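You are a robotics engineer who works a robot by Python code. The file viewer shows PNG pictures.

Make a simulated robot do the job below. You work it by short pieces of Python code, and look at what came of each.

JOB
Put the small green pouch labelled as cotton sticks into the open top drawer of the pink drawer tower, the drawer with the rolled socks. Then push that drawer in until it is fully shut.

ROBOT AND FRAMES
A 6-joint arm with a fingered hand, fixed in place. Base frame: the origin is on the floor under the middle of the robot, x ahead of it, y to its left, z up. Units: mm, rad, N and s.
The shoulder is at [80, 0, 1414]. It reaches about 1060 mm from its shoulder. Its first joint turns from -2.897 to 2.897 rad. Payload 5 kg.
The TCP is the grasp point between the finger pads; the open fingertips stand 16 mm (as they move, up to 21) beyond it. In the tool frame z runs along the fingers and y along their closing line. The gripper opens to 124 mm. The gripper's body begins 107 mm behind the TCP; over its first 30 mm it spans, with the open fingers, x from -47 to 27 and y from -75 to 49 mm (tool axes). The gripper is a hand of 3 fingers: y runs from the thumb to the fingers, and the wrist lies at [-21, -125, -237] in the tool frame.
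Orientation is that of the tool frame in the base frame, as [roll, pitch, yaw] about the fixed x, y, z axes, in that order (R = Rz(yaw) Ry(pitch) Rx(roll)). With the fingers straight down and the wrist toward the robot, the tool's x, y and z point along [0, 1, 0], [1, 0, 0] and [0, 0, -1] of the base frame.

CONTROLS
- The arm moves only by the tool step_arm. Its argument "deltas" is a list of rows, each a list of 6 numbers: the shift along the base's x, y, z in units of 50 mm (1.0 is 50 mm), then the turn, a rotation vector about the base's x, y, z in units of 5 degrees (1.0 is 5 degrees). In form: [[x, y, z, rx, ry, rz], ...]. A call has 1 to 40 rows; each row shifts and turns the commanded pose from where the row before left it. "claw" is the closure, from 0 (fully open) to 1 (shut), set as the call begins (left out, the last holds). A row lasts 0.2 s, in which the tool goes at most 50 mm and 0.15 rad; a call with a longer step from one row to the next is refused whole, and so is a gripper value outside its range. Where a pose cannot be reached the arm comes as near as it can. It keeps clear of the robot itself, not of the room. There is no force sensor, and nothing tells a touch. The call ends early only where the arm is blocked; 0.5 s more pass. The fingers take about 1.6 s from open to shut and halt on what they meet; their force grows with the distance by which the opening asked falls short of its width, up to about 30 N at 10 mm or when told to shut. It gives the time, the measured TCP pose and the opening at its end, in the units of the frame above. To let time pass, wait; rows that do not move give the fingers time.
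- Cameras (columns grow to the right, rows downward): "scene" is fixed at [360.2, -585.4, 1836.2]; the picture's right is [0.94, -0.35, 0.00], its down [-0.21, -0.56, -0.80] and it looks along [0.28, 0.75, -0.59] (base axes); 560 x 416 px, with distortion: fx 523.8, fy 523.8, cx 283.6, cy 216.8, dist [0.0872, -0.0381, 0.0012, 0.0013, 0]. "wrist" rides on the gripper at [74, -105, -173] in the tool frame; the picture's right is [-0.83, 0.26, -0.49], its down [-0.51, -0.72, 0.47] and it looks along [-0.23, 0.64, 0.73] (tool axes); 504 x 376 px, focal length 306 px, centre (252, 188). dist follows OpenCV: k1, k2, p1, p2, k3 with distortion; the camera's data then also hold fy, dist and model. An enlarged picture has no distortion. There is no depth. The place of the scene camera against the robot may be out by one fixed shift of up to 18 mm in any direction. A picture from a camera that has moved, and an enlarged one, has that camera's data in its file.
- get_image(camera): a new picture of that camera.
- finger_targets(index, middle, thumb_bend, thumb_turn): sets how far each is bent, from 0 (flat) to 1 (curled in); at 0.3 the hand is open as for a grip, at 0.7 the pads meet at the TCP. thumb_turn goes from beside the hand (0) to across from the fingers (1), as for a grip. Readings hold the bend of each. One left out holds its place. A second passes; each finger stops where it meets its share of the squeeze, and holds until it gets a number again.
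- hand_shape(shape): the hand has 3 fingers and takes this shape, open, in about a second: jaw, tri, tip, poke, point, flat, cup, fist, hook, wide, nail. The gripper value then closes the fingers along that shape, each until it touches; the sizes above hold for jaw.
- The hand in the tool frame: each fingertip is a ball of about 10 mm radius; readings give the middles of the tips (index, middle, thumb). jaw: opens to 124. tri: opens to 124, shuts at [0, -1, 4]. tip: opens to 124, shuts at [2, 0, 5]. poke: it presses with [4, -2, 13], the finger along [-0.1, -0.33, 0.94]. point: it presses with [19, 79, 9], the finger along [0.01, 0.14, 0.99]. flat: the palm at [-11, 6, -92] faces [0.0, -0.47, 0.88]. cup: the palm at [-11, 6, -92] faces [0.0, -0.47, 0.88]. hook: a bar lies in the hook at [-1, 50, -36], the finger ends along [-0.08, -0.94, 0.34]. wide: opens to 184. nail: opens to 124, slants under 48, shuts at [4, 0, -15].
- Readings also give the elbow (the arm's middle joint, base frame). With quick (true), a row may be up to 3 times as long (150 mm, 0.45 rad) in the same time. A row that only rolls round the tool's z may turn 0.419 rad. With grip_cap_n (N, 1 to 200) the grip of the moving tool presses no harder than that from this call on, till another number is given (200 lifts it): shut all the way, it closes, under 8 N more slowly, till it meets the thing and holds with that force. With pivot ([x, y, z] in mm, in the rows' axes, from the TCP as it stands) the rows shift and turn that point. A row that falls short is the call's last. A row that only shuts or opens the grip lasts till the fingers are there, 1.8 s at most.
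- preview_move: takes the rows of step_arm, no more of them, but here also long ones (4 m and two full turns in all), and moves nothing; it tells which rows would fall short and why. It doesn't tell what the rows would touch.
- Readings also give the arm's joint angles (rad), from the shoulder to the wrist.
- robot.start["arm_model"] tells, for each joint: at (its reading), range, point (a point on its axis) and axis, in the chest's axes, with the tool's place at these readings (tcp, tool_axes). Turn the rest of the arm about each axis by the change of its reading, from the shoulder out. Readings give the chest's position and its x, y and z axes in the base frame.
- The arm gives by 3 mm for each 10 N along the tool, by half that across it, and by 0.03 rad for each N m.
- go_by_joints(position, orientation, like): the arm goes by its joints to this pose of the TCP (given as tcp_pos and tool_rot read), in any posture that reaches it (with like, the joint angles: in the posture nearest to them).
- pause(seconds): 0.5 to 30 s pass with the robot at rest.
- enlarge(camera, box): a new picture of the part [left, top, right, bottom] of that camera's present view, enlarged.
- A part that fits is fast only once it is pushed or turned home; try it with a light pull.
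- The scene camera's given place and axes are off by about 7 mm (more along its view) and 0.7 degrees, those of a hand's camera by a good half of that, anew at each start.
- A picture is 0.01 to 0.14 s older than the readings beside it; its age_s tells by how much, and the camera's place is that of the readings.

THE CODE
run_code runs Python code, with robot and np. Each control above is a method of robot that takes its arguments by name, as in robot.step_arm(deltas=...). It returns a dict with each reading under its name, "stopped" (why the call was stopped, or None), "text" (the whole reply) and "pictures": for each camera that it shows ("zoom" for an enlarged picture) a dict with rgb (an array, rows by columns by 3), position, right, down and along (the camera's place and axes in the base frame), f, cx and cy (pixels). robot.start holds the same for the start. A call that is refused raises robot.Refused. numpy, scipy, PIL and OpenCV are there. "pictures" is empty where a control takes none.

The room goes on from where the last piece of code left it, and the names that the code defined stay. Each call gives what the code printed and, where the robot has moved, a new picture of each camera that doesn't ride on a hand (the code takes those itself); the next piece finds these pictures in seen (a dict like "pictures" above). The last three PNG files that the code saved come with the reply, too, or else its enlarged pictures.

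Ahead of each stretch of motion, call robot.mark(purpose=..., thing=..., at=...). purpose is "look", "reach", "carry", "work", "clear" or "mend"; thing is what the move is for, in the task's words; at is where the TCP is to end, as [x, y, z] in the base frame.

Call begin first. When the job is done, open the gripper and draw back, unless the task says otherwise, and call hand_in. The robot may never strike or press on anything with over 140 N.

Request:
begin()

```text
The code runs in /workdir/runs/start0.
t: 0.0
tcp_pos: [708.7, -317.4, 1287.7]
tool_rot: [-3.141, -0.001, 1.571]
grip_width: 123.6
shape: jaw
bend: [0.3, 0.3, 0.3, 0.97]
fingertips: [[9.4, 71.0, 4.1], [-15.5, 72.5, 5.1], [-0.1, -71.3, 1.8]]
joint angles: [0.593, 1.031, 0.0, 1.548, 0.379, -1.993, -0.333]
elbow: [394.7, -209.9, 1235.3]
chest position: [0.0, -0.0, 1412.8]
chest axes: [[1.0, 0.0, 0.0], [0.0, 1.0, 0.0], [0.0, 0.0, 1.0]]
at 0 s; pictures: scene
```

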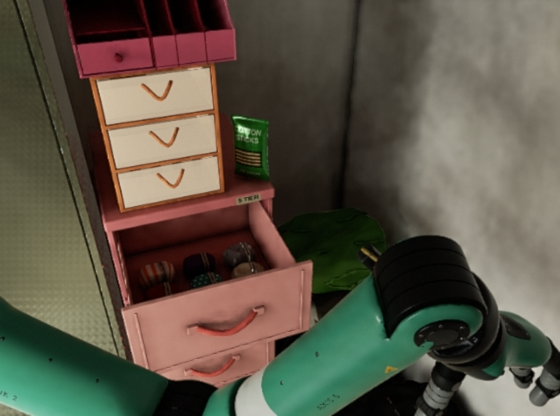

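```python
print(robot.start.keys())
print(robot.start['text'])
print(robot.start['arm_model'])
from PIL import Image
def save(p,name,s=1):
    im=Image.fromarray(p['rgb'])
    if s!=1: im=im.resize((im.width*s,im.height*s),Image.LANCZOS)
    im.save(name)
def meta(p): return {k:v for k,v in p.items() if k!='rgb'}
S0=robot.get_image(camera='scene')['pictures']['scene']
W0=robot.get_image(camera='wrist')['pictures']['wrist']
print(meta(S0));print(meta(W0))
save(S0,'s.png',2);save(W0,'w.png',2)
z=robot.enlarge(camera='scene',box=[200,100,320,220])
Z0=z['pictures']['zoom'];print(meta(Z0),Z0['rgb'].shape)
save(Z0,'z.png')
```

```text
dict_keys(['stopped', 'text', 't', 'tcp_pos', 'tool_rot', 'grip_width', 'shape', 'bend', 'fingertips', 'joint angles', 'elbow', 'chest position', 'chest axes', 'pictures', 'arm_model'])
t: 0.0
tcp_pos: [708.7, -317.4, 1287.7]
tool_rot: [-3.141, -0.001, 1.571]
grip_width: 123.6
shape: jaw
bend: [0.3, 0.3, 0.3, 0.97]
fingertips: [[9.4, 71.0, 4.1], [-15.5, 72.5, 5.1], [-0.1, -71.3, 1.8]]
joint angles: [0.593, 1.031, 0.0, 1.548, 0.379, -1.993, -0.333]
elbow: [394.7, -209.9, 1235.3]
chest position: [0.0, -0.0, 1412.8]
chest axes: [[1.0, 0.0, 0.0], [0.0, 1.0, 0.0], [0.0, 0.0, 1.0]]
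{'at': [0.59341, 1.03201, 0.0, 1.54776, 0.37786, -1.99334, -0.33283], 'range': [[-2.86234, 2.86234], [-1.15192, 2.16421], [0.0, 0.0], [0.03491, 2.56563], [-2.86234, 2.86234], [-2.00713, 0.95993], [-3.00197, 3.00197]], 'point': [[80.0, 0.1, 106.9], [80.0, 0.1, 0.2], [168.5, -59.7, -63.7], [392.1, -210.5, -178.7], [471.9, -264.3, -100.2], [582.4, -338.9, 111.6], [624.6, -338.9, 55.7]], 'axis': [[0.0, 0.0, -1.0], [-0.5592, -0.829, 0.0], [0.0, 0.0, 0.0], [-0.5592, -0.829, 0.0], [0.4417, -0.2979, 0.8463], [-0.2609, -0.9452, -0.1965], [0.6019, -0.0001, -0.7986]], 'slides': [False, False, False, False, False, False, False], 'tcp': [707.3, -317.5, -125.9], 'tool_axes': [[0.0, 1.0, -0.0001], [1.0, 0.0, 0.0001], [0.0001, -0.0001, -1.0]]}
{'position': array([ 360.2, -585.4, 1836.2]), 'right': array([ 0.9376, -0.3477,  0.    ]), 'down': array([-0.2068, -0.5577, -0.8039]), 'along': array([ 0.2795,  0.7537, -0.5948]), 'f': 523.8, 'cx': 283.6, 'cy': 216.8, 'fy': 523.8, 'dist': array([ 0.0872, -0.0381,  0.0012,  0.0013,  0.    ]), 'model': 'radial', 'age_s': 0.032}
{'position': array([ 602.9, -243.9, 1459.9]), 'right': array([ 0.2607, -0.8298,  0.4934]), 'down': array([-0.7225, -0.5067, -0.4704]), 'along': array([ 0.6404, -0.2338, -0.7316]), 'f': 306.4, 'cx': 252.0, 'cy': 188.0, 'age_s': 0.032}
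{'position': array([ 360.2, -585.4, 1836.2]), 'right': array([ 0.9376, -0.3477,  0.    ]), 'down': array([-0.2068, -0.5577, -0.8039]), 'along': array([ 0.2795,  0.7537, -0.5948]), 'f': 1810.9, 'cx': 361.3, 'cy': 402.3, 'age_s': 0.032} (414, 560, 3)
at 0 s; pictures: s.png, w.png, z.png
```

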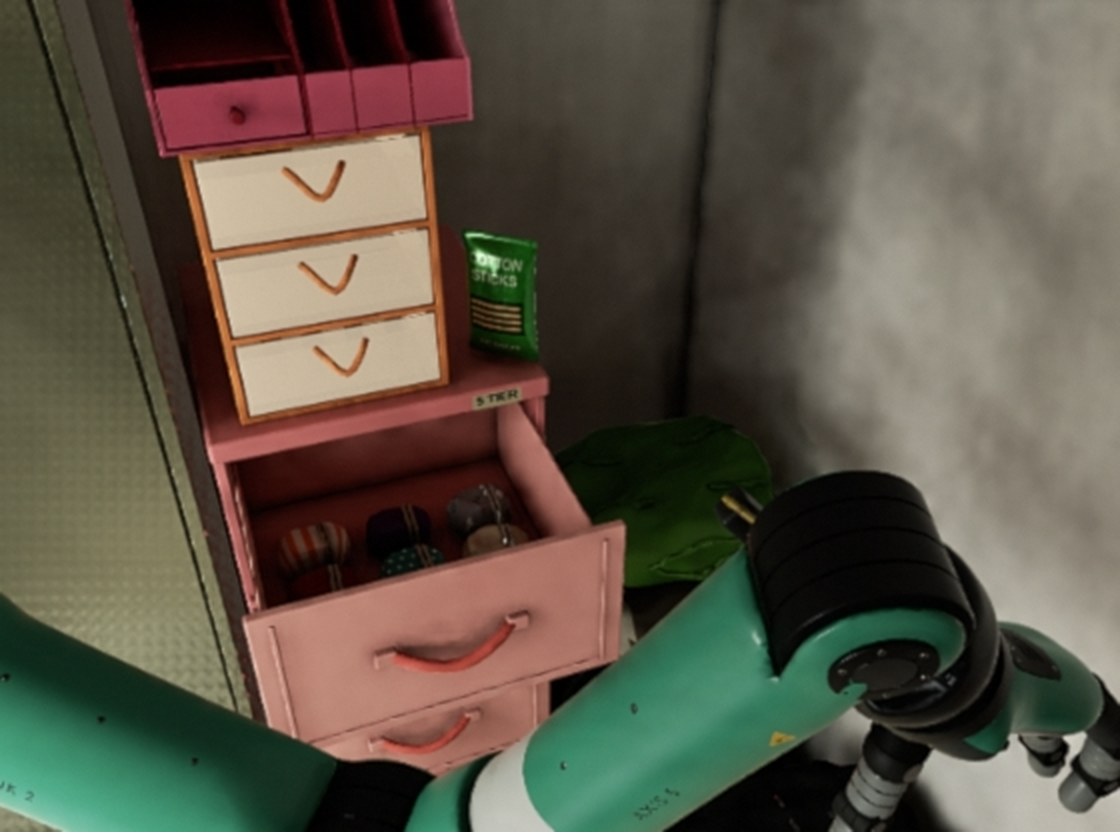

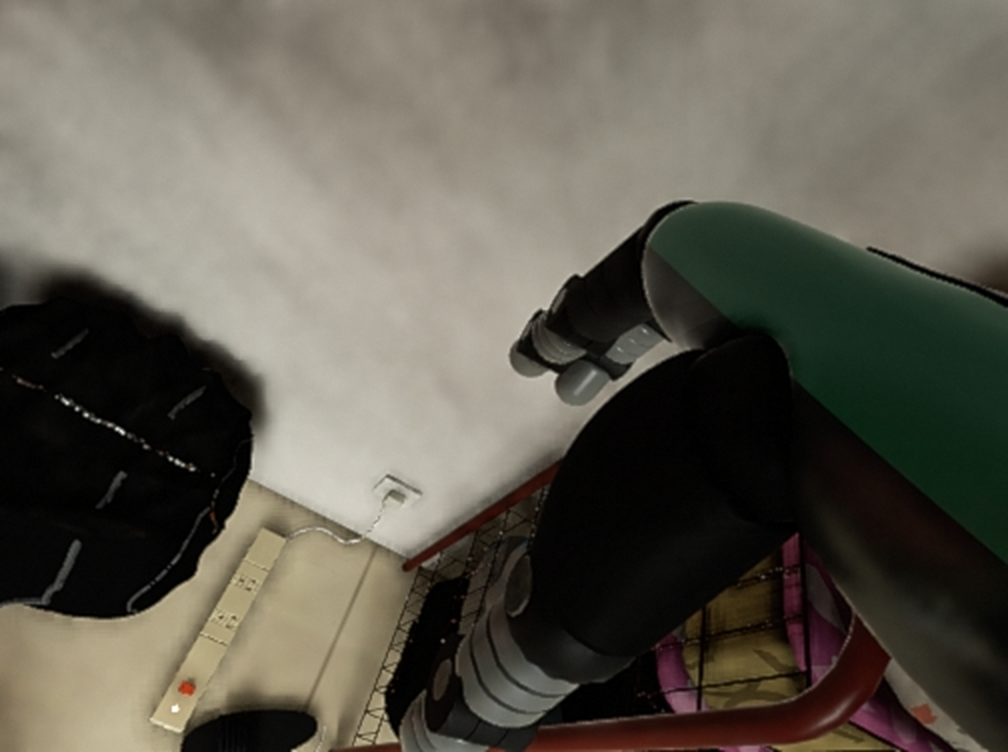

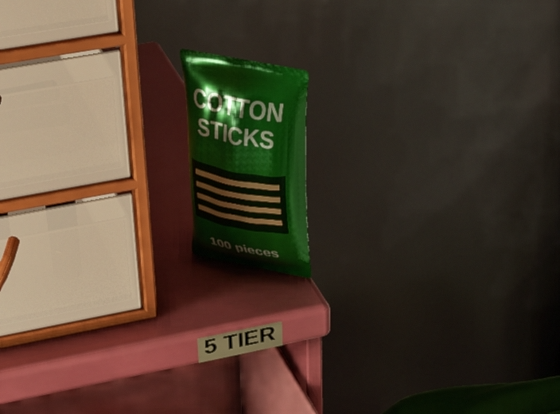

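```python
import cv2
def zoom(cam,box):
    return robot.enlarge(camera=cam,box=box)['pictures']['zoom']
Z1=zoom('scene',[80,160,340,400]);Z2=zoom('scene',[40,0,300,230]);Z3=zoom('scene',[100,190,300,320])
for i,z in enumerate([Z1,Z2,Z3]):
    print(meta(z),z['rgb'].shape); save(z,f'z{i+1}.png',2)
```

```text
{'position': array([ 360.2, -585.4, 1836.2]), 'right': array([ 0.9376, -0.3477,  0.    ]), 'down': array([-0.2068, -0.5577, -0.8039]), 'along': array([ 0.2795,  0.7537, -0.5948]), 'f': 911.5, 'cx': 406.1, 'cy': 98.6, 'age_s': 0.032} (414, 560, 3)
{'position': array([ 360.2, -585.4, 1836.2]), 'right': array([ 0.9376, -0.3477,  0.    ]), 'down': array([-0.2068, -0.5577, -0.8039]), 'along': array([ 0.2795,  0.7537, -0.5948]), 'f': 952.7, 'cx': 483.2, 'cy': 389.6, 'age_s': 0.032} (414, 560, 3)
{'position': array([ 360.2, -585.4, 1836.2]), 'right': array([ 0.9376, -0.3477,  0.    ]), 'down': array([-0.2068, -0.5577, -0.8039]), 'along': array([ 0.2795,  0.7537, -0.5948]), 'f': 1478.4, 'cx': 513.6, 'cy': 99.4, 'age_s': 0.032} (414, 560, 3)
at 0 s; pictures: z1.png, z2.png, z3.png
```

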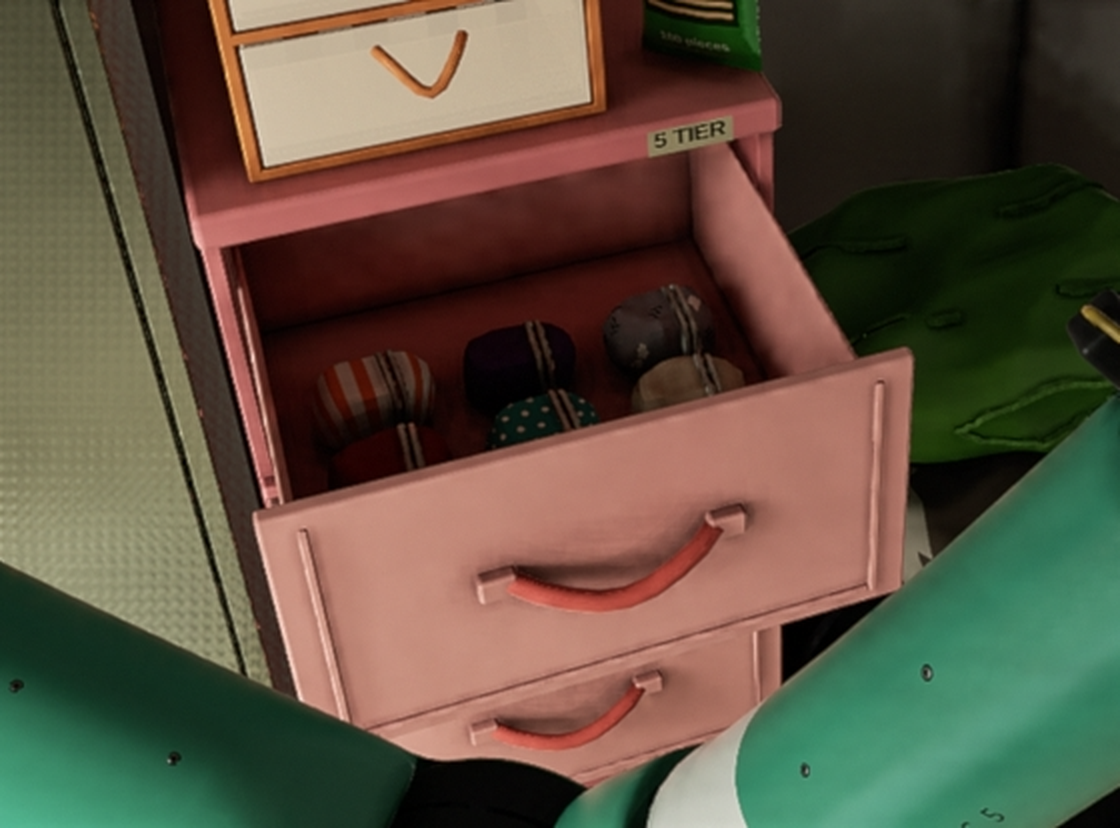

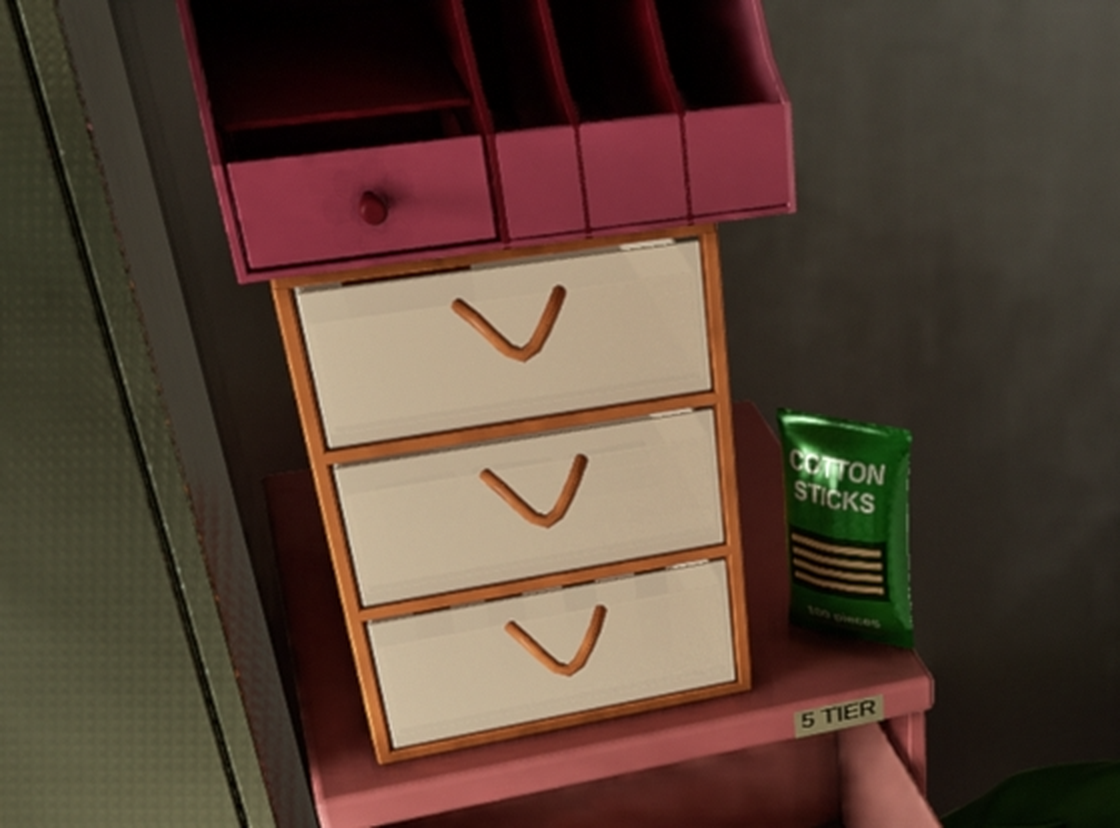

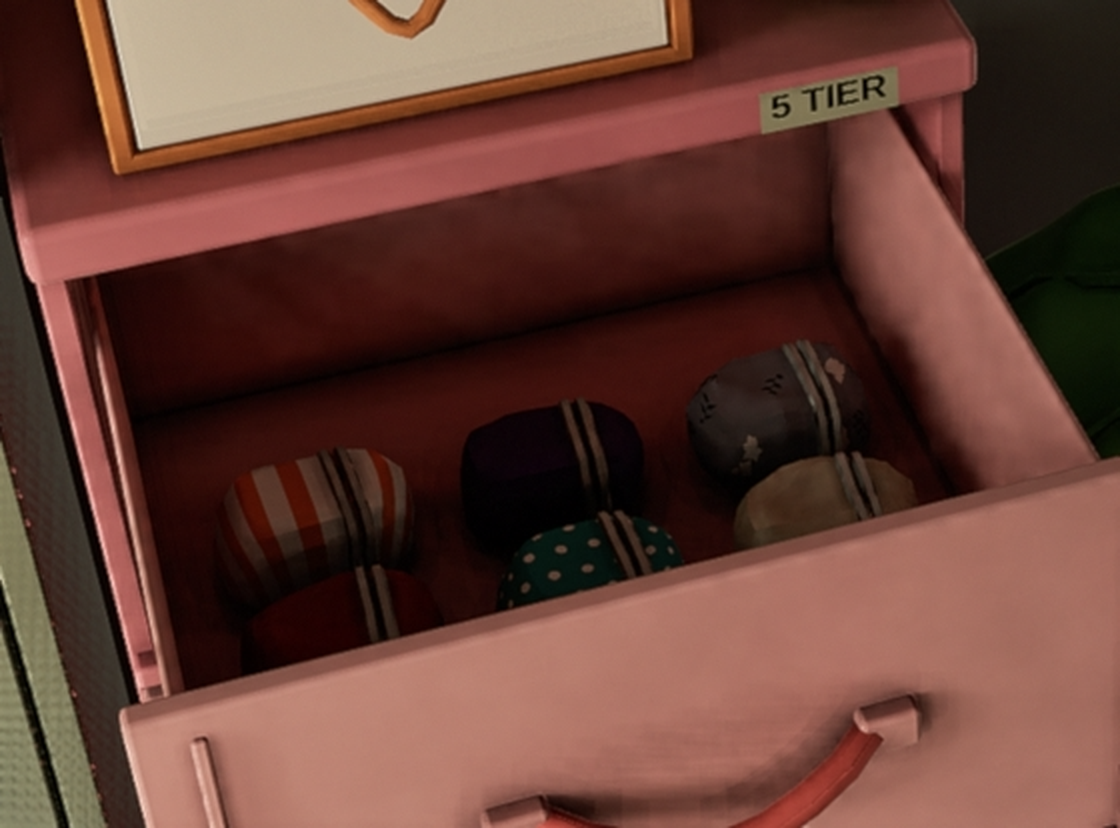

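```python
np.set_printoptions(precision=1,suppress=True)
def ray(p,u,v,s=1):
    u=(u+0.5)/s-0.5; v=(v+0.5)/s-0.5
    if 'dist' in p:
        K=np.array([[p['f'],0,p['cx']],[0,p['fy'],p['cy']],[0,0,1]])
        x,y=cv2.undistortPoints(np.array([[[u,v]]],float),K,np.array(p['dist']))[0,0]
    else: x=(u-p['cx'])/p['f'];y=(v-p['cy'])/p['f']
    d=np.array(p['along'])+x*np.array(p['right'])+y*np.array(p['down'])
    return np.array(p['position'],float),d/np.linalg.norm(d)
def onz(r,z): return r[0]+r[1]*(z-r[0][2])/r[1][2]
def onplane(r,p0,n): return r[0]+r[1]*((np.array(p0)-r[0])@n)/(r[1]@n)
def proj(p,X,s=1):
    d=np.array(X,float)-p['position'];x=d@p['right']/(d@p['along']);y=d@p['down']/(d@p['along'])
    if 'dist' in p:
        k1,k2,p1,p2,k3=p['dist'];r2=x*x+y*y;f=1+k1*r2+k2*r2*r2
        x,y=x*f+2*p1*x*y+p2*(r2+2*x*x),y*f+p1*(r2+2*y*y)+2*p2*x*y
    return (np.array([p['cx']+p['f']*x,p['cy']+p['f']*y])+0.5)*s-0.5
for H in (1100,1200,1300):
    print('H',H)
    FL=onz(ray(Z3,25,235,2),H);FR=onz(ray(Z3,974,40,2),H)
    BR=onz(ray(Z2,752,402,2),H);BL=onz(ray(Z2,262,478,2),H)
    print(FL,FR,BR,BL,np.linalg.norm(FR-FL),np.degrees(np.arctan2(*(FR-FL)[1::-1])))
    print('pouch bottom',onz(ray(Z0,193,258),H),onz(ray(Z0,311,277),H))
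    print('box',onz(ray(Z2,382,765,2),H),onz(ray(Z2,750,689,2),H))
    a=onz(ray(Z0,311,277),H);b=onz(ray(Z0,193,258),H);n=np.cross(a-b,[0,0,1]);n/=np.linalg.norm(n)
    print('pouch top',onplane(ray(Z0,181,50),a,n),onplane(ray(Z0,309,71),a,n))
    print('drawer front top at H-25',onz(ray(Z1,254,513,2),H-25),onz(ray(Z1,910,348,2),H-25))
```

```text
H 1100
[ 310.3  467.9 1100. ] [ 725.5  469.3 1100. ] [ 723.3  942.1 1100. ] [ 305.7  943.1 1100. ] 415.131387781034 0.19093204918207127
pouch bottom [ 649.9  566.5 1100. ] [ 725.8  509.6 1100. ]
box [ 351.8  496.2 1100. ] [ 601.8  499.1 1100. ]
pouch top [ 650.8  565.8 1273.4] [ 727.   508.7 1270.4]
drawer front top at H-25 [ 315.   206.9 1075. ] [ 720.   208.1 1075. ]
H 1200
[ 317.1  324.8 1200. ] [ 675.8  326.  1200. ] [ 674.   734.6 1200. ] [ 313.1  735.5 1200. ] 358.74298954943475 0.19093204918209758
pouch bottom [ 610.5  410.1 1200. ] [ 676.1  360.9 1200. ]
box [ 352.9  349.3 1200. ] [ 569.   351.8 1200. ]
pouch top [ 611.3  409.5 1349.9] [ 677.2  360.1 1347.2]
drawer front top at H-25 [ 320.9  102.8 1175. ] [ 672.8  103.9 1175. ]
H 1300
[ 323.9  181.8 1300. ] [ 626.2  182.8 1300. ] [ 624.6  527.1 1300. ] [ 320.5  527.8 1300. ] 302.35459131783534 0.19093204918209075
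pouch bottom [ 571.2  253.6 1300. ] [ 626.5  212.1 1300. ]
box [ 354.1  202.4 1300. ] [ 536.1  204.5 1300. ]
pouch top [ 571.9  253.1 1426.3] [ 627.4  211.5 1424.1]
drawer front top at H-25 [ 326.8   -1.3 1275. ] [ 625.5   -0.4 1275. ]
at 0 s; pictures: none, as the robot has not moved
```

```python
print('wall/floor',onz(ray(W0,252,480,2),0),onz(ray(W0,405,557,2),0))
xw=onz(ray(W0,252,480,2),0)[0]
for uv in [(718,10),(690,300),(680,400)]:
    print('corner',onplane(ray(S0,*uv,2),[xw,0,0],np.array([1.,0,0])))
ey=np.array([0,1.,0])
for H in (1100,1150,1200,1250):
    print('H',H)
    FR=onz(ray(Z3,974,40,2),H)
    print(' top slab bottom',onplane(ray(Z3,974,85,2),FR,ey))
    # drawer front: right edge x = tower right - few
    ex=np.array([1.,0,0])
    post=onplane(ray(Z1,780,630,2),FR,ey);print(' 2nd drawer right edge',post)
    a=onplane(ray(Z1,912,355,2),post,ex);b=onplane(ray(Z1,902,590,2),a,ey);c=onplane(ray(Z1,256,520,2),a,ey)
    print(' front',a,b,c)
    print(' handle1',onplane(ray(Z1,492,590,2),a-[0,12,0],ey),onplane(ray(Z1,730,520,2),a-[0,12,0],ey))
    print(' handle2',onplane(ray(Z1,484,733,2),FR-[0,12,0],ey),onplane(ray(Z1,650,683,2),FR-[0,12,0],ey))
    zf=b[2]+12
    print(' floor back',onz(ray(Z3,135,418,2),zf),onz(ray(Z3,835,268,2),zf))
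    for uv in [(315,520),(552,465),(780,405),(340,630),(590,580),(825,515)]: print('  sock',onz(ray(Z3,*uv,2),zf+25))
    print(' organizer',onplane(ray(Z2,796,210,2),FR+[0,15,0],ey),onplane(ray(Z2,790,102,2),FR+[0,15,0],ey),'box top',onplane(ray(Z2,717,225,2),FR+[0,25,0],ey))
```

```text
wall/floor [1194.4 -211.5    0. ] [1194.8 -625.4    0. ]
corner [1194.4  978.7 1374.7]
corner [1194.4  991.2  847.1]
corner [1194.4  999.7  609.2]
H 1100
 top slab bottom [ 725.2  469.3 1075.5]
 2nd drawer right edge [719.2 469.3 516.5]
 front [ 719.2  202.8 1073.8] [719.3 202.8 854.8] [ 315.3  202.8 1073.2]
 handle1 [438.5 190.8 978.5] [592.1 190.8 983.6]
 handle2 [439.6 457.3 508.8] [590.9 457.3 510.8]
 floor back [332.2 625.7 866.8] [697.7 620.9 866.8]
  sock [403.2 490.5 891.8]
  sock [516.  489.9 891.8]
  sock [631.  494.4 891.8]
  sock [401.7 413.9 891.8]
  sock [514.5 406.4 891.8]
  sock [628.2 410.8 891.8]
 organizer [ 649.3  484.3 1437.8] [ 649.3  484.3 1500.5] box top [ 603.5  494.3 1431.2]
H 1150
 top slab bottom [ 700.4  397.6 1127.2]
 2nd drawer right edge [694.8 397.6 606.1]
 front [ 694.8  149.3 1125.6] [694.9 149.3 921.5] [ 318.3  149.3 1125.1]
 handle1 [ 433.1  137.3 1037.7] [ 576.1  137.3 1042.4]
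 handle2 [434.2 385.6 600. ] [575.  385.6 601.8]
 floor back [334.2 542.4 933.5] [674.5 537.9 933.5]
  sock [400.2 414.6 958.5]
  sock [505.  414.  958.5]
  sock [611.8 418.2 958.5]
  sock [398.8 343.4 958.5]
  sock [503.6 336.4 958.5]
  sock [609.3 340.5 958.5]
 organizer [ 630.   412.6 1464.5] [ 629.9  412.6 1523. ] box top [ 587.4  422.6 1458. ]
H 1200
 top slab bottom [ 675.6  326.  1178.8]
 2nd drawer right edge [670.4 326.  695.7]
 front [ 670.4   95.7 1177.4] [670.5  95.7 988.1] [ 321.4   95.7 1176.9]
 handle1 [ 427.7   83.7 1096.8] [ 560.1   83.7 1101.2]
 handle2 [428.7 314.  691.2] [559.2 314.  692.9]
 floor back [ 336.1  459.2 1000.1] [ 651.3  455.  1000.1]
  sock [ 397.2  338.7 1025.1]
  sock [ 494.   338.1 1025.1]
  sock [ 592.7  342.  1025.1]
  sock [ 395.9  272.9 1025.1]
  sock [ 492.7  266.4 1025.1]
  sock [ 590.4  270.2 1025.1]
 organizer [ 610.6  341.  1491.2] [ 610.6  341.  1545.5] box top [ 571.2  351.  1484.9]
H 1250
 top slab bottom [ 650.8  254.4 1230.5]
 2nd drawer right edge [646.  254.4 785.4]
 front [ 646.    42.2 1229.2] [ 646.1   42.2 1054.8] [ 324.4   42.2 1228.7]
 handle1 [ 422.3   30.2 1156. ] [ 544.1   30.2 1160. ]
 handle2 [423.3 242.4 782.4] [543.3 242.4 783.9]
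 floor back [ 338.   375.9 1066.8] [ 628.1  372.  1066.8]
  sock [ 394.1  262.7 1091.8]
  sock [ 483.   262.2 1091.8]
  sock [ 573.6  265.7 1091.8]
  sock [ 392.9  202.3 1091.8]
  sock [ 481.8  196.4 1091.8]
  sock [ 571.4  199.9 1091.8]
 organizer [ 591.3  269.4 1517.8] [ 591.2  269.4 1568. ] box top [ 555.1  279.4 1511.8]
at 0 s; pictures: none, as the robot has not moved
```

```python
from scipy.spatial.transform import Rotation as Rot, Slerp
from scipy.optimize import least_squares
AM=robot.start['arm_model'];CH=np.array([0,0,1412.8])
q0=np.array(AM['at']);PT=np.array(AM['point'])+CH;AX=np.array(AM['axis']);RG=np.array(AM['range'])
T0=np.array(AM['tcp'])+CH;R0=np.array(AM['tool_axes']).T
J=[0,1,3,4,5,6]
def fk(q):
    R=np.eye(3);t=np.zeros(3);pts={};ax={}
    for i in J:
        pts[i]=R@PT[i]+t;ax[i]=R@AX[i]
        Ri=Rot.from_rotvec(AX[i]/np.linalg.norm(AX[i])*(q[i]-q0[i])).as_matrix()
        t=R@(PT[i]-Ri@PT[i])+t;R=R@Ri
    return R@T0+t,R@R0,pts,ax
def ik(p,R,qi):
    def f(x):
        q=np.zeros(7);q[J]=x;a,b,_,_=fk(q)
        return np.r_[a-p,300*Rot.from_matrix(b@R.T).as_rotvec()]
    s=least_squares(f,np.clip(np.array(qi)[J],RG[J,0]+1e-4,RG[J,1]-1e-4),bounds=(RG[J,0],RG[J,1]))
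    q=np.zeros(7);q[J]=s.x;return q,np.linalg.norm(s.fun)
def Ryz(y,z):
    z=np.array(z,float);z/=np.linalg.norm(z);y=np.array(y,float);y-=z*(y@z);y/=np.linalg.norm(y)
    return np.c_[np.cross(y,z),y,z]
def Rg(a,nd=53):
    n=np.array([np.cos(np.radians(nd)),np.sin(np.radians(nd)),0]);w=np.array([n[1],-n[0],0]);a=np.radians(a)
    return Ryz(n,-w*np.cos(a)-np.array([0,0,1])*np.sin(a))
def show(p,R,qi=q0):
    q,e=ik(np.array(p,float),R,qi);_,_,pts,_=fk(q)
    print(np.array(p),'err %.1f'%e,'q',[round(float(v),2) for v in q],'elbow',pts[3],'wrist',pts[5],'cam',np.array(p)+R@[74,-105,-173]);return q
for a in (0,20,30,45,60):
    print(a);show([680,452,1255],Rg(a))
print('drawer')
for p in ([600,250,1010],[560,250,1010],[500,250,1010],[560,250,1050]):
  for nd in (53,70,90,110):
    show(p,Rg(90,nd))
print('look')
for p in ([740,50,1350],[750,150,1380],[760,250,1380]): show(p,Rg(45))
print(proj(S0,PT[3],2),proj(S0,PT[5],2),proj(S0,PT[4],2),proj(S0,T0+R0@[9.4,71,4],2),proj(S0,T0+R0@[-15.5,72.5,5],2))
print([ (PT[i]-S0['position'])@S0['along'] for i in (1,3,4,5)])
```

```text
0
[ 680  452 1255] err 0.0 q [-0.28, 1.02, 0.0, 0.67, 1.57, -1.57, 0.12] elbow [ 439.4  105.3 1229.8] wrist [ 794.5  209.3 1233.6] cam [ 755.  264. 1329.]
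20
[ 680  452 1255] err 0.0 q [-0.29, 1.04, 0.0, 0.85, 1.29, -1.62, 0.1] elbow [ 442.5  109.2 1238.4] wrist [ 789.   213.5 1316.1] cam [ 726.4  285.5 1383.7]
30
[ 680  452 1255] err 0.0 q [-0.31, 1.05, 0.0, 0.94, 1.16, -1.65, 0.09] elbow [ 442.1  115.2 1241.5] wrist [ 777.7  222.  1355.2] cam [ 706.9  300.2 1405.6]
45
[ 680  452 1255] err 0.0 q [-0.35, 1.06, 0.0, 1.08, 0.94, -1.71, 0.05] elbow [ 438.7  129.4 1244.5] wrist [ 751.1  242.1 1407.8] cam [ 672.7  326.  1429.7]
60
[ 680  452 1255] err 0.0 q [-0.4, 1.06, 0.0, 1.21, 0.72, -1.77, -0.01] elbow [ 431.   149.2 1244.8] wrist [ 714.5  269.6 1450. ] cam [ 634.7  354.7 1441.8]
drawer
[ 600  250 1010] err 0.0 q [-0.29, 0.35, 0.0, 1.94, 0.37, -1.73, -0.47] elbow [ 250.8   50.8 1036.1] wrist [ 542.   137.4 1247.5] cam [ 477.7  210.7 1183. ]
[ 600  250 1010] err 0.0 q [-0.25, 0.41, 0.0, 1.84, 0.54, -1.81, -0.73] elbow [ 275.2   49.2 1047.9] wrist [ 577.4  125.3 1247.5] cam [ 494.6  176.6 1183. ]
[ 600  250 1010] err 0.0 q [-0.23, 0.5, 0.0, 1.69, 0.68, -1.93, -1.01] elbow [ 306.6   52.4 1067. ] wrist [ 621.4  125.1 1247.5] cam [ 526.  145. 1183.]
[ 600  250 1010] err 18.0 q [-0.24, 0.58, 0.0, 1.52, 0.75, -2.01, -1.31] elbow [ 332.    60.6 1086.5] wrist [ 661.   139.7 1236.5] cam [ 566.4  126.  1183. ]
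[ 560  250 1010] err 0.0 q [-0.31, 0.27, 0.0, 2.06, 0.36, -1.76, -0.44] elbow [ 221.7   46.2 1023.7] wrist [ 502.   137.4 1247.5] cam [ 437.7  210.7 1183. ]
[ 560  250 1010] err 0.0 q [-0.27, 0.33, 0.0, 1.96, 0.53, -1.84, -0.69] elbow [ 246.2   45.6 1033.4] wrist [ 537.4  125.3 1247.5] cam [ 454.6  176.6 1183. ]
[ 560  250 1010] err 0.0 q [-0.24, 0.42, 0.0, 1.83, 0.68, -1.96, -0.97] elbow [ 278.    49.4 1049.5] wrist [ 581.4  125.1 1247.5] cam [ 486.  145. 1183.]
[ 560  250 1010] err 29.1 q [-0.25, 0.47, 0.0, 1.68, 0.77, -2.01, -1.25] elbow [ 297.1   56.1 1061.6] wrist [ 616.6  138.5 1229.4] cam [ 526.4  126.  1183. ]
[ 500  250 1010] err 0.0 q [-0.36, 0.16, 0.0, 2.22, 0.34, -1.8, -0.39] elbow [ 177.1   36.9 1009.3] wrist [ 442.   137.4 1247.5] cam [ 377.7  210.7 1183. ]
[ 500  250 1010] err 0.0 q [-0.31, 0.22, 0.0, 2.14, 0.52, -1.88, -0.63] elbow [ 201.9   38.5 1016.2] wrist [ 477.4  125.3 1247.5] cam [ 394.6  176.6 1183. ]
[ 500  250 1010] err 0.0 q [-0.28, 0.3, 0.0, 2.01, 0.69, -2.0, -0.9] elbow [ 234.5   43.8 1028.3] wrist [ 521.4  125.1 1247.5] cam [ 426.  145. 1183.]
[ 500  250 1010] err 39.8 q [-0.28, 0.33, 0.0, 1.89, 0.78, -2.01, -1.18] elbow [ 244.    47.7 1032.7] wrist [ 549.4  136.5 1221.9] cam [ 466.4  126.  1183. ]
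[ 560  250 1050] err 0.0 q [-0.31, 0.34, 0.0, 2.1, 0.37, -1.86, -0.4] elbow [ 245.4   53.9 1034.2] wrist [ 502.   137.4 1287.5] cam [ 437.7  210.7 1223. ]
[ 560  250 1050] err 0.0 q [-0.27, 0.39, 0.0, 2.0, 0.55, -1.93, -0.63] elbow [ 268.1   51.6 1044.6] wrist [ 537.4  125.3 1287.5] cam [ 454.6  176.6 1223. ]
[ 560  250 1050] err 8.2 q [-0.24, 0.46, 0.0, 1.87, 0.71, -2.01, -0.91] elbow [ 293.    53.  1058.6] wrist [ 579.7  124.1 1281.6] cam [ 486.  145. 1223.]
[ 560  250 1050] err 48.9 q [-0.25, 0.5, 0.0, 1.72, 0.8, -2.01, -1.19] elbow [ 305.    57.3 1066.8] wrist [ 612.8  135.6 1256.7] cam [ 526.4  126.  1223. ]
look
[ 740   50 1350] err 26.3 q [0.21, 1.59, 0.0, 0.21, 1.01, -2.01, -0.53] elbow [ 485.3  -85.3 1459.8] wrist [ 845.1 -161.1 1502.3] cam [ 732.7  -76.  1524.7]
[ 750  150 1380] err 6.4 q [0.08, 1.37, 0.0, 0.76, 1.12, -2.01, -0.14] elbow [ 493.1  -33.2 1368.1] wrist [ 824.6  -59.8 1530.5] cam [ 742.7   24.  1554.7]
[ 760  250 1380] err 0.0 q [-0.05, 1.39, 0.0, 0.71, 1.06, -1.9, -0.11] elbow [ 494.9   22.2 1379.1] wrist [ 831.1   40.1 1532.8] cam [ 752.7  124.  1554.7]
[403.4 874.1] [867.2 598.3] [555.3 831.1] [1052.6  768.3] [1084.6  803. ]
[np.float64(614.6948100000001), np.float64(649.6072600000001), np.float64(584.6705000000001), np.float64(433.3505900000001)]
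at 0 s; pictures: none, as the robot has not moved
```

```python
def state(r):
    return np.array(r['tcp_pos'],float),Rot.from_euler('xyz',r['tool_rot']).as_matrix(),np.array(r['joint angles'])
cur={'p':np.array(robot.start['tcp_pos']),'R':state(robot.start)[1],'q':np.array(robot.start['joint angles'])}
from scipy.interpolate import PchipInterpolator
def plan(wps,step=40,rstep=0.11,ease=True):
    """wps: list of (p,R) after the current commanded pose -> list of poses on a smooth path"""
    P=np.array([cur['p']]+[np.array(w[0],float) for w in wps]);Rs=Rot.from_matrix([cur['R']]+[w[1] for w in wps])
    d=[max(np.linalg.norm(P[i+1]-P[i])/step,(Rs[i+1]*Rs[i].inv()).magnitude()/rstep,1e-3) for i in range(len(wps))]
    s=np.r_[0,np.cumsum(d)];L=s[-1]
    fp=PchipInterpolator(s,P) if len(wps)>1 else (lambda t:P[0]+(P[1]-P[0])*t/L)
    sl=Slerp(s,Rs)
    n=int(np.ceil(L))+(2 if ease else 0)
    w=np.ones(n)
    if ease and n>=4: w[0]=w[-1]=0.35;w[1]=w[-2]=0.75
    t=np.clip(np.cumsum(w)/w.sum()*L,0,L)
    return [(np.array(fp(x)),sl(x).as_matrix()) for x in t]
def rows_of(poses):
    p,R=cur['p'],cur['R'];rows=[]
    for a,b in poses:
        rows.append([float(v) for v in np.r_[(a-p)/50,Rot.from_matrix(b@R.T).as_rotvec()/np.radians(5)]]);p,R=a,b
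    return rows
def trace(poses,every=2):
    q=cur['q']
    for i,(a,b) in enumerate(poses):
        q,e=ik(a,b,q);_,_,pts,_=fk(q)
        if i%every==0 or i==len(poses)-1 or e>1: print(i,a,'err %.1f'%e,[round(float(v),2) for v in q[J]],'elb',pts[3],'wr',pts[5])
def go(poses,**k):
    r=robot.step_arm(deltas=rows_of(poses),**k)
    p,R,q=state(r);cur.update(p=poses[-1][0].copy(),R=poses[-1][1].copy(),q=q)
    print(r['text']);print('pos err',p-cur['p'],'rot err deg',np.degrees(Rot.from_matrix(R@cur['R'].T).as_rotvec()))
    return r
ps=plan([([735,170,1350],Rg(35))])
trace(ps)
print(robot.preview_move(deltas=rows_of(ps))['text'])
```

```text
0 [ 709.4 -304.5 1289.4] err 1.5 [0.58, 1.04, 1.53, 0.4, -2.01, -0.32] elb [ 395.7 -208.  1237.5] wr [ 588.3 -335.  1526.9]
1 [ 710.9 -276.8 1292.9] err 13.7 [0.56, 1.05, 1.51, 0.46, -2.01, -0.29] elb [ 400.3 -202.7 1239.6] wr [ 600.  -329.2 1524.4]
2 [ 712.9 -239.9 1297.6] err 27.4 [0.54, 1.06, 1.47, 0.54, -2.01, -0.25] elb [ 406.8 -194.9 1242.9] wr [ 616.5 -320.1 1521. ]
3 [ 714.9 -202.9 1302.3] err 38.0 [0.51, 1.06, 1.43, 0.63, -2.01, -0.21] elb [ 413.8 -186.  1246.5] wr [ 634.  -308.8 1517.4]
4 [ 716.9 -166.  1307.1] err 45.7 [0.48, 1.07, 1.4, 0.71, -2.01, -0.17] elb [ 421.1 -175.7 1250.1] wr [ 652.2 -294.9 1513.5]
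5 [ 718.9 -129.1 1311.8] err 50.4 [0.44, 1.08, 1.36, 0.78, -2.01, -0.13] elb [ 428.5 -164.  1253.8] wr [ 670.7 -278.  1509.4]
6 [ 720.9  -92.2 1316.5] err 52.1 [0.4, 1.09, 1.32, 0.86, -2.01, -0.09] elb [ 436.1 -150.9 1257.5] wr [ 689.2 -258.2 1505.2]
7 [ 722.8  -55.2 1321.2] err 51.1 [0.36, 1.1, 1.28, 0.93, -2.01, -0.05] elb [ 443.6 -136.4 1261.5] wr [ 707.8 -235.6 1500.9]
8 [ 724.8  -18.3 1325.9] err 47.5 [0.31, 1.12, 1.23, 0.99, -2.01, -0.02] elb [ 450.9 -120.8 1266.2] wr [ 726.4 -210.6 1496.5]
9 [ 726.8   18.6 1330.6] err 41.5 [0.27, 1.13, 1.18, 1.05, -2.01, 0.01] elb [ 458.2 -104.2 1272.2] wr [ 745.2 -183.4 1492.1]
10 [ 728.8   55.5 1335.4] err 33.4 [0.22, 1.15, 1.12, 1.11, -2.01, 0.02] elb [ 465.4  -86.9 1280. ] wr [ 764.3 -154.3 1487.6]
11 [ 730.8   92.5 1340.1] err 23.6 [0.17, 1.18, 1.05, 1.16, -2.01, 0.03] elb [ 472.3  -68.9 1290.2] wr [ 783.8 -123.6 1482.6]
12 [ 732.8  129.4 1344.8] err 12.4 [0.13, 1.21, 0.96, 1.2, -2.01, 0.02] elb [ 479.1  -50.3 1303.6] wr [ 803.5  -91.3 1476.9]
13 [ 734.3  157.1 1348.3] err 3.2 [0.09, 1.24, 0.87, 1.23, -2.01, -0.01] elb [ 483.8  -36.2 1316.2] wr [ 818.2  -66.2 1471.9]
14 [ 735.  170. 1350.] err 0.0 [0.07, 1.26, 0.83, 1.25, -2.0, -0.02] elb [ 485.9  -29.5 1322.7] wr [ 825.1  -54.2 1468.7]
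would fall short: row 2, 3, 4, 5, 6, 7, 8, 9, 10, 11, 12, 13, 14, 15 (row 2: joint 5 at its end (1 is at the shoulder); short by 27.0 mm and 0.07 rad; another posture of the arm reaches the last pose)
fingertips at the last pose, as now bent (base frame): [[770.0, 231.0, 1355.0], [781.0, 224.0, 1334.0], [689.0, 113.0, 1349.0]]
at 0 s; pictures: scene
```

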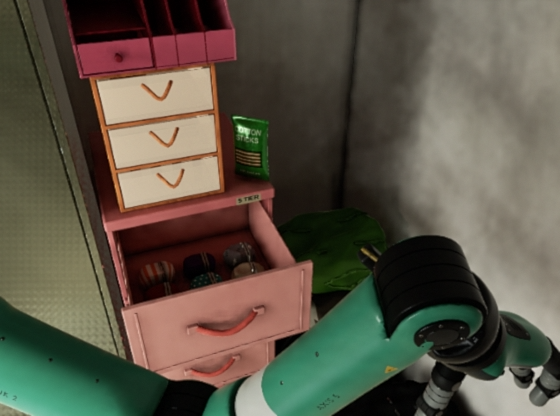

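```python
def planj(wps,step=42,rstep=0.115):
    q,_=ik(cur['p'],cur['R'],cur['q']);Q=[q]
    for p,R in wps:
        q,e=ik(np.array(p,float),R,q);assert e<0.5,(p,e);Q.append(q)
    Q=np.array(Q);s=np.r_[0,np.cumsum(np.linalg.norm(np.diff(Q,axis=0),axis=1))]
    f=PchipInterpolator(s,Q) if len(wps)>1 else (lambda t:Q[0]+(Q[1]-Q[0])*t/s[-1])
    ts=np.linspace(0,s[-1],200);F=[fk(f(t))[:2] for t in ts]
    d=[max(np.linalg.norm(F[i+1][0]-F[i][0])/step,Rot.from_matrix(F[i+1][1]@F[i][1].T).magnitude()/rstep) for i in range(199)]
    c=np.r_[0,np.cumsum(d)];n=int(np.ceil(c[-1]))+2;w=np.ones(n)
    if n>=4: w[0]=w[-1]=0.35;w[1]=w[-2]=0.75
    return [fk(f(np.interp(x,c,ts)))[:2] for x in np.cumsum(w)/w.sum()*c[-1]]
tgt=([740,190,1330],Rg(30,45))
ps=planj([tgt]);trace(ps)
print(robot.preview_move(deltas=rows_of(ps))['text'])
def wcam(p,R):
    Rw=state(robot.start)[1];pw=np.array(robot.start['tcp_pos'])
    M=R@Rw.T
    return dict(position=np.array(p)+M@(W0['position']-pw),right=M@W0['right'],down=M@W0['down'],along=M@W0['along'],f=W0['f'],cx=W0['cx'],cy=W0['cy'])
c=wcam(*tgt)
for X in ([666,462,1150],[666,462,1310],[700,398,1150],[695,149,1125],[500,300,933],[320,398,1150]): print(X,proj(c,X))
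```

```text
0 [ 715.3 -305.  1286.5] err 0.0 [0.58, 1.04, 1.53, 0.4, -1.99, -0.32] elb [ 395.9 -206.7 1236.4] wr [ 591.3 -334.6 1523.5]
2 [ 743.5 -240.4 1281.8] err 0.0 [0.52, 1.05, 1.46, 0.51, -1.98, -0.26] elb [ 410.2 -187.1 1240.8] wr [ 627.1 -310.  1514.4]
4 [ 765.7 -162.9 1279.9] err 0.0 [0.44, 1.06, 1.38, 0.64, -1.96, -0.2] elb [ 425.3 -163.  1245.9] wr [ 666.3 -276.8 1502.7]
6 [ 777.3  -83.2 1282.1] err 0.0 [0.36, 1.08, 1.3, 0.77, -1.95, -0.13] elb [ 438.8 -137.  1251.1] wr [ 703.3 -238.  1489.5]
8 [ 778.5   -2.8 1289. ] err 0.0 [0.29, 1.09, 1.22, 0.91, -1.93, -0.06] elb [ 450.7 -108.9 1256.6] wr [ 737.4 -193.2 1474.9]
10 [ 769.7   76.4 1301.2] err 0.0 [0.2, 1.11, 1.13, 1.05, -1.92, 0.02] elb [ 460.6  -78.5 1262.3] wr [ 767.9 -142.  1458.6]
12 [ 752.2  152.  1318.6] err 0.0 [0.12, 1.12, 1.04, 1.2, -1.9, 0.1] elb [ 468.2  -45.9 1268.3] wr [ 793.6  -84.4 1440.5]
14 [ 740.  190. 1330.] err 0.0 [0.07, 1.13, 0.99, 1.28, -1.89, 0.14] elb [ 471.2  -27.7 1271.6] wr [ 804.7  -51.3 1430.2]
every row is in reach
fingertips at the last pose, as now bent (base frame): [[783.0, 246.0, 1336.0], [792.0, 238.0, 1314.0], [687.0, 140.0, 1329.0]]
[666, 462, 1150] [204.9 245.7]
[666, 462, 1310] [142.4 182.3]
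[700, 398, 1150] [233.8 254.6]
[695, 149, 1125] [338.6 425.1]
[500, 300, 933] [226.6 438.9]
[320, 398, 1150] [ 28.9 421.3]
at 0 s; pictures: scene
```

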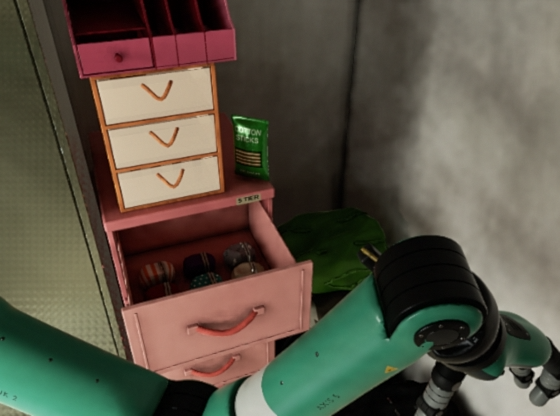

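```python
tgt=([765,85,1310],ps[11][1])
ps2=planj([tgt]);trace(ps2,4)
c=wcam(*tgt)
for X in ([666,462,1150],[666,462,1310],[700,398,1150],[695,149,1125],[500,300,933],[320,398,1150]): print(X,proj(c,X))
robot.mark(purpose='reach',thing='green pouch of cotton sticks',at=[765,85,1310])
r=go(ps2)
W1=robot.get_image(camera='wrist')['pictures']['wrist'];save(W1,'w.png',2);print(meta(W1))
```

```text
0 [ 714.9 -305.9 1286.4] err 0.0 [0.58, 1.04, 1.53, 0.4, -1.99, -0.32] elb [ 395.7 -207.2 1236.7] wr [ 591.1 -335.5 1523.6]
4 [ 762.9 -174.1 1279.5] err 0.0 [0.46, 1.07, 1.36, 0.64, -1.97, -0.21] elb [ 424.1 -168.8 1249.1] wr [ 665.4 -287.2 1503.5]
8 [ 777.4  -25.3 1288.9] err 0.0 [0.32, 1.11, 1.18, 0.91, -1.95, -0.09] elb [ 449.8 -120.7 1263.3] wr [ 737.7 -214.8 1476. ]
12 [ 765.   85. 1310.] err 0.0 [0.2, 1.14, 1.03, 1.13, -1.93, 0.02] elb [ 465.4  -78.6 1275. ] wr [ 784.7 -143.8 1450.4]
[666, 462, 1150] [120.8 215. ]
[666, 462, 1310] [ 57.6 146.2]
[700, 398, 1150] [148.4 221.3]
[695, 149, 1125] [225.5 344. ]
[500, 300, 933] [133.7 394.7]
[320, 398, 1150] [-89.3 391.2]
t: 3.1
tcp_pos: [764.3, 85.1, 1307.9]
tool_rot: [-3.139, -0.852, 2.228]
grip_width: 123.5
shape: jaw
bend: [0.3, 0.3, 0.3, 0.97]
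fingertips: [[9.4, 71.0, 4.1], [-15.5, 72.5, 5.1], [-0.1, -71.3, 1.8]]
joint angles: [0.202, 1.131, 0.0, 1.045, 1.134, -1.932, 0.019]
elbow: [463.3, -79.2, 1272.3]
joints allow a turn about the tool's z of: [0.349, -0.698]
chest position: [0.1, 0.1, 1412.8]
chest axes: [[1.0, 0.0, -0.0001], [0.0, 1.0, 0.0], [0.0001, 0.0, 1.0]]
pos err [-0.7  0.1 -2.1] rot err deg [-0.  0. -0.]
{'position': array([ 731. ,  -42.5, 1479.1]), 'right': array([ 0.8, -0.6, -0.3]), 'down': array([-0.6, -0.4, -0.7]), 'along': array([ 0.3,  0.7, -0.7]), 'f': 306.4, 'cx': 252.0, 'cy': 188.0, 'age_s': 0.033}
at 3 s; pictures: scene, w.png
```

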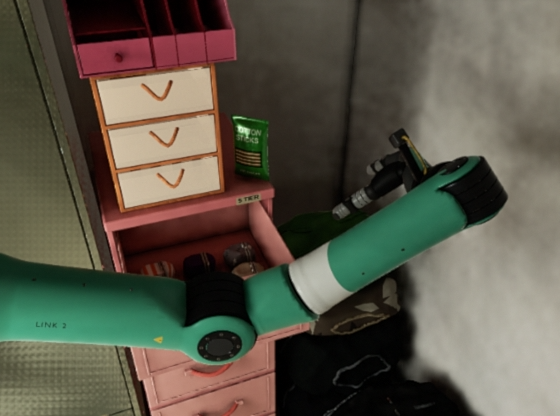

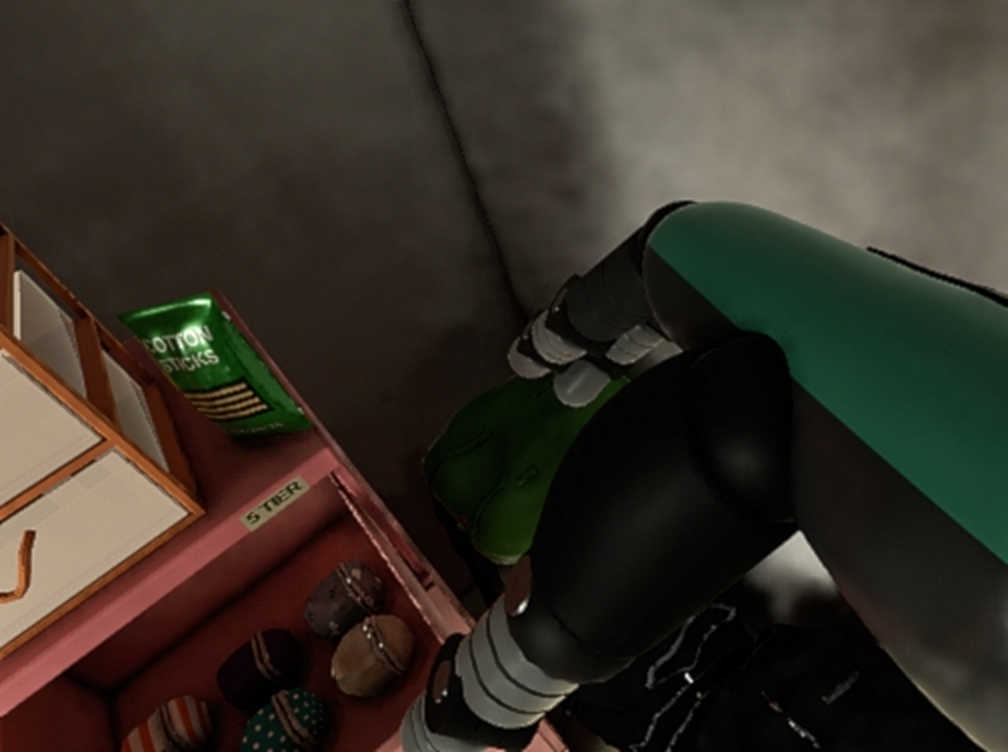

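```python
WA=zoom('wrist',[40,130,190,270]);WB=zoom('wrist',[0,236,290,376]);SC=zoom('scene',[100,260,340,416])
save(WA,'z1.png',2);save(WB,'z2.png',2);save(SC,'z3.png',2)
```

```text
at 3 s; pictures: z1.png, z2.png, z3.png
```

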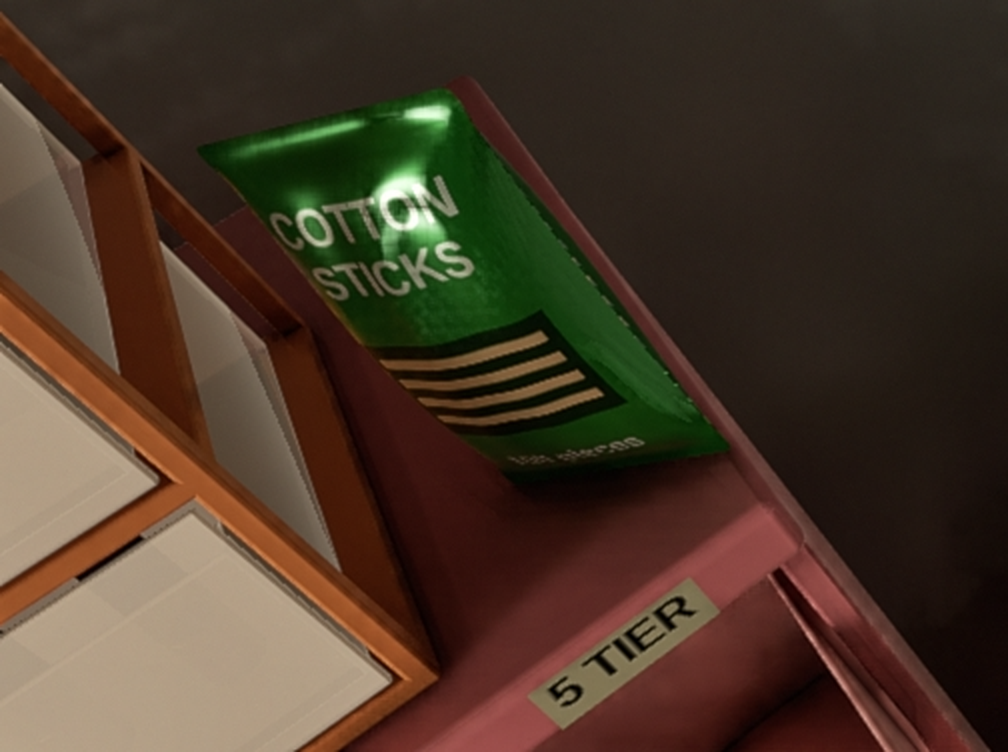

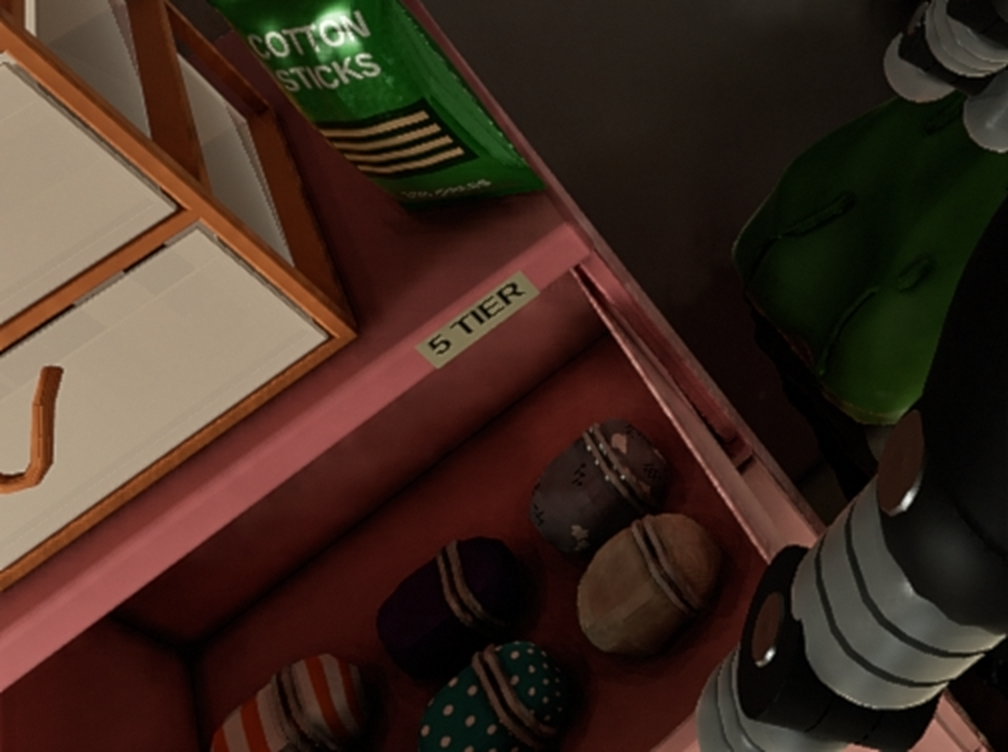

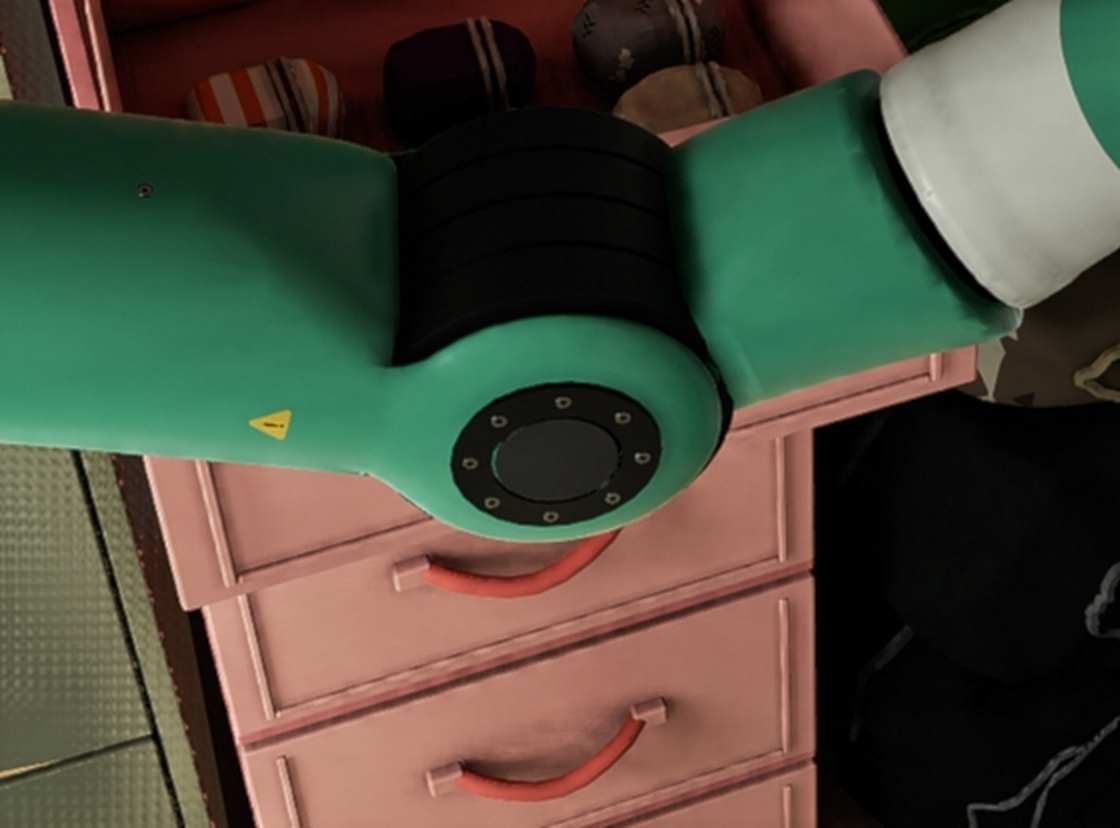

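```python
def tri(*rs):
    A=np.zeros((3,3));b=np.zeros(3)
    for o,d in rs: M=np.eye(3)-np.outer(d,d);A+=M;b+=M@o
    X=np.linalg.solve(A,b);return X,[round(float(np.linalg.norm(np.cross(X-o,d))),1) for o,d in rs]
obs={
'pTL':[(Z0,181,50,1),(WA,199,150,2)],
'pTR':[(Z0,309,71,1),(WA,452,89,2)],
'pBL':[(Z0,193,258,1),(WA,512,482,2)],
'pBR':[(Z0,311,277,1),(WA,730,452,2)],
'lblTL':[(Z3,760,94,2),(WA,528,696,2)],
'lblTR':[(Z3,898,67,2),(WA,690,578,2)],
'lblBL':[(Z3,762,133,2),(WA,560,729,2)],
'lblBR':[(Z3,899,105,2),(WA,720,610,2)],
'boxBR':[(Z3,692,58,2),(WA,439,677,2)],
'towerBR':[(Z2,752,402,2),(WA,470,76,2)],
'floorBL':[(Z3,135,418,2),(WB,190,655,2)],
'blackTR':[(Z0,286,177,1),(WA,541,311,2)],
'blackBR':[(Z0,288,234,1),(WA,627,402,2)],
'star':[(Z3,751,449,2),(WB,579,533,2)],
'star2':[(Z3,836,370,2),(WB,620,441,2)],
'hndl':[(Z1,461,35,2),(WB,52,370,2)],
}
for k,o in obs.items(): print(k,*tri(*[ray(*x) for x in o]))
```

```text
pTL [ 644.6  546.9 1274.6] [7.6, 7.6]
pTR [ 719.2  489.1 1272.1] [7.8, 7.8]
pBL [ 643.6  536.6 1110.4] [7.4, 7.4]
pBR [ 714.2  464.9 1118.2] [10.0, 10.0]
lblTL [ 617.   426.1 1113.1] [9.8, 9.8]
lblTR [ 679.2  425.8 1113. ] [9.6, 9.6]
lblBL [ 616.5  423.9 1094.8] [9.5, 9.5]
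lblBR [ 679.3  425.5 1093.5] [9.4, 9.4]
boxBR [ 595.2  457.6 1116.9] [9.5, 9.5]
towerBR [ 720.   935.7 1093.5] [9.0, 9.0]
floorBL [335.5 584.3 885.7] [11.4, 11.4]
blackTR [ 697.   471.9 1201.8] [8.5, 8.5]
blackBR [ 698.5  472.1 1154.6] [9.0, 9.0]
star [602.2 416.8 925.6] [9.9, 9.9]
star2 [652.  443.8 937.4] [9.8, 9.8]
hndl [ 500.8  457.5 1199.4] [8.7, 8.7]
at 3 s; pictures: none, as the robot has not moved
```

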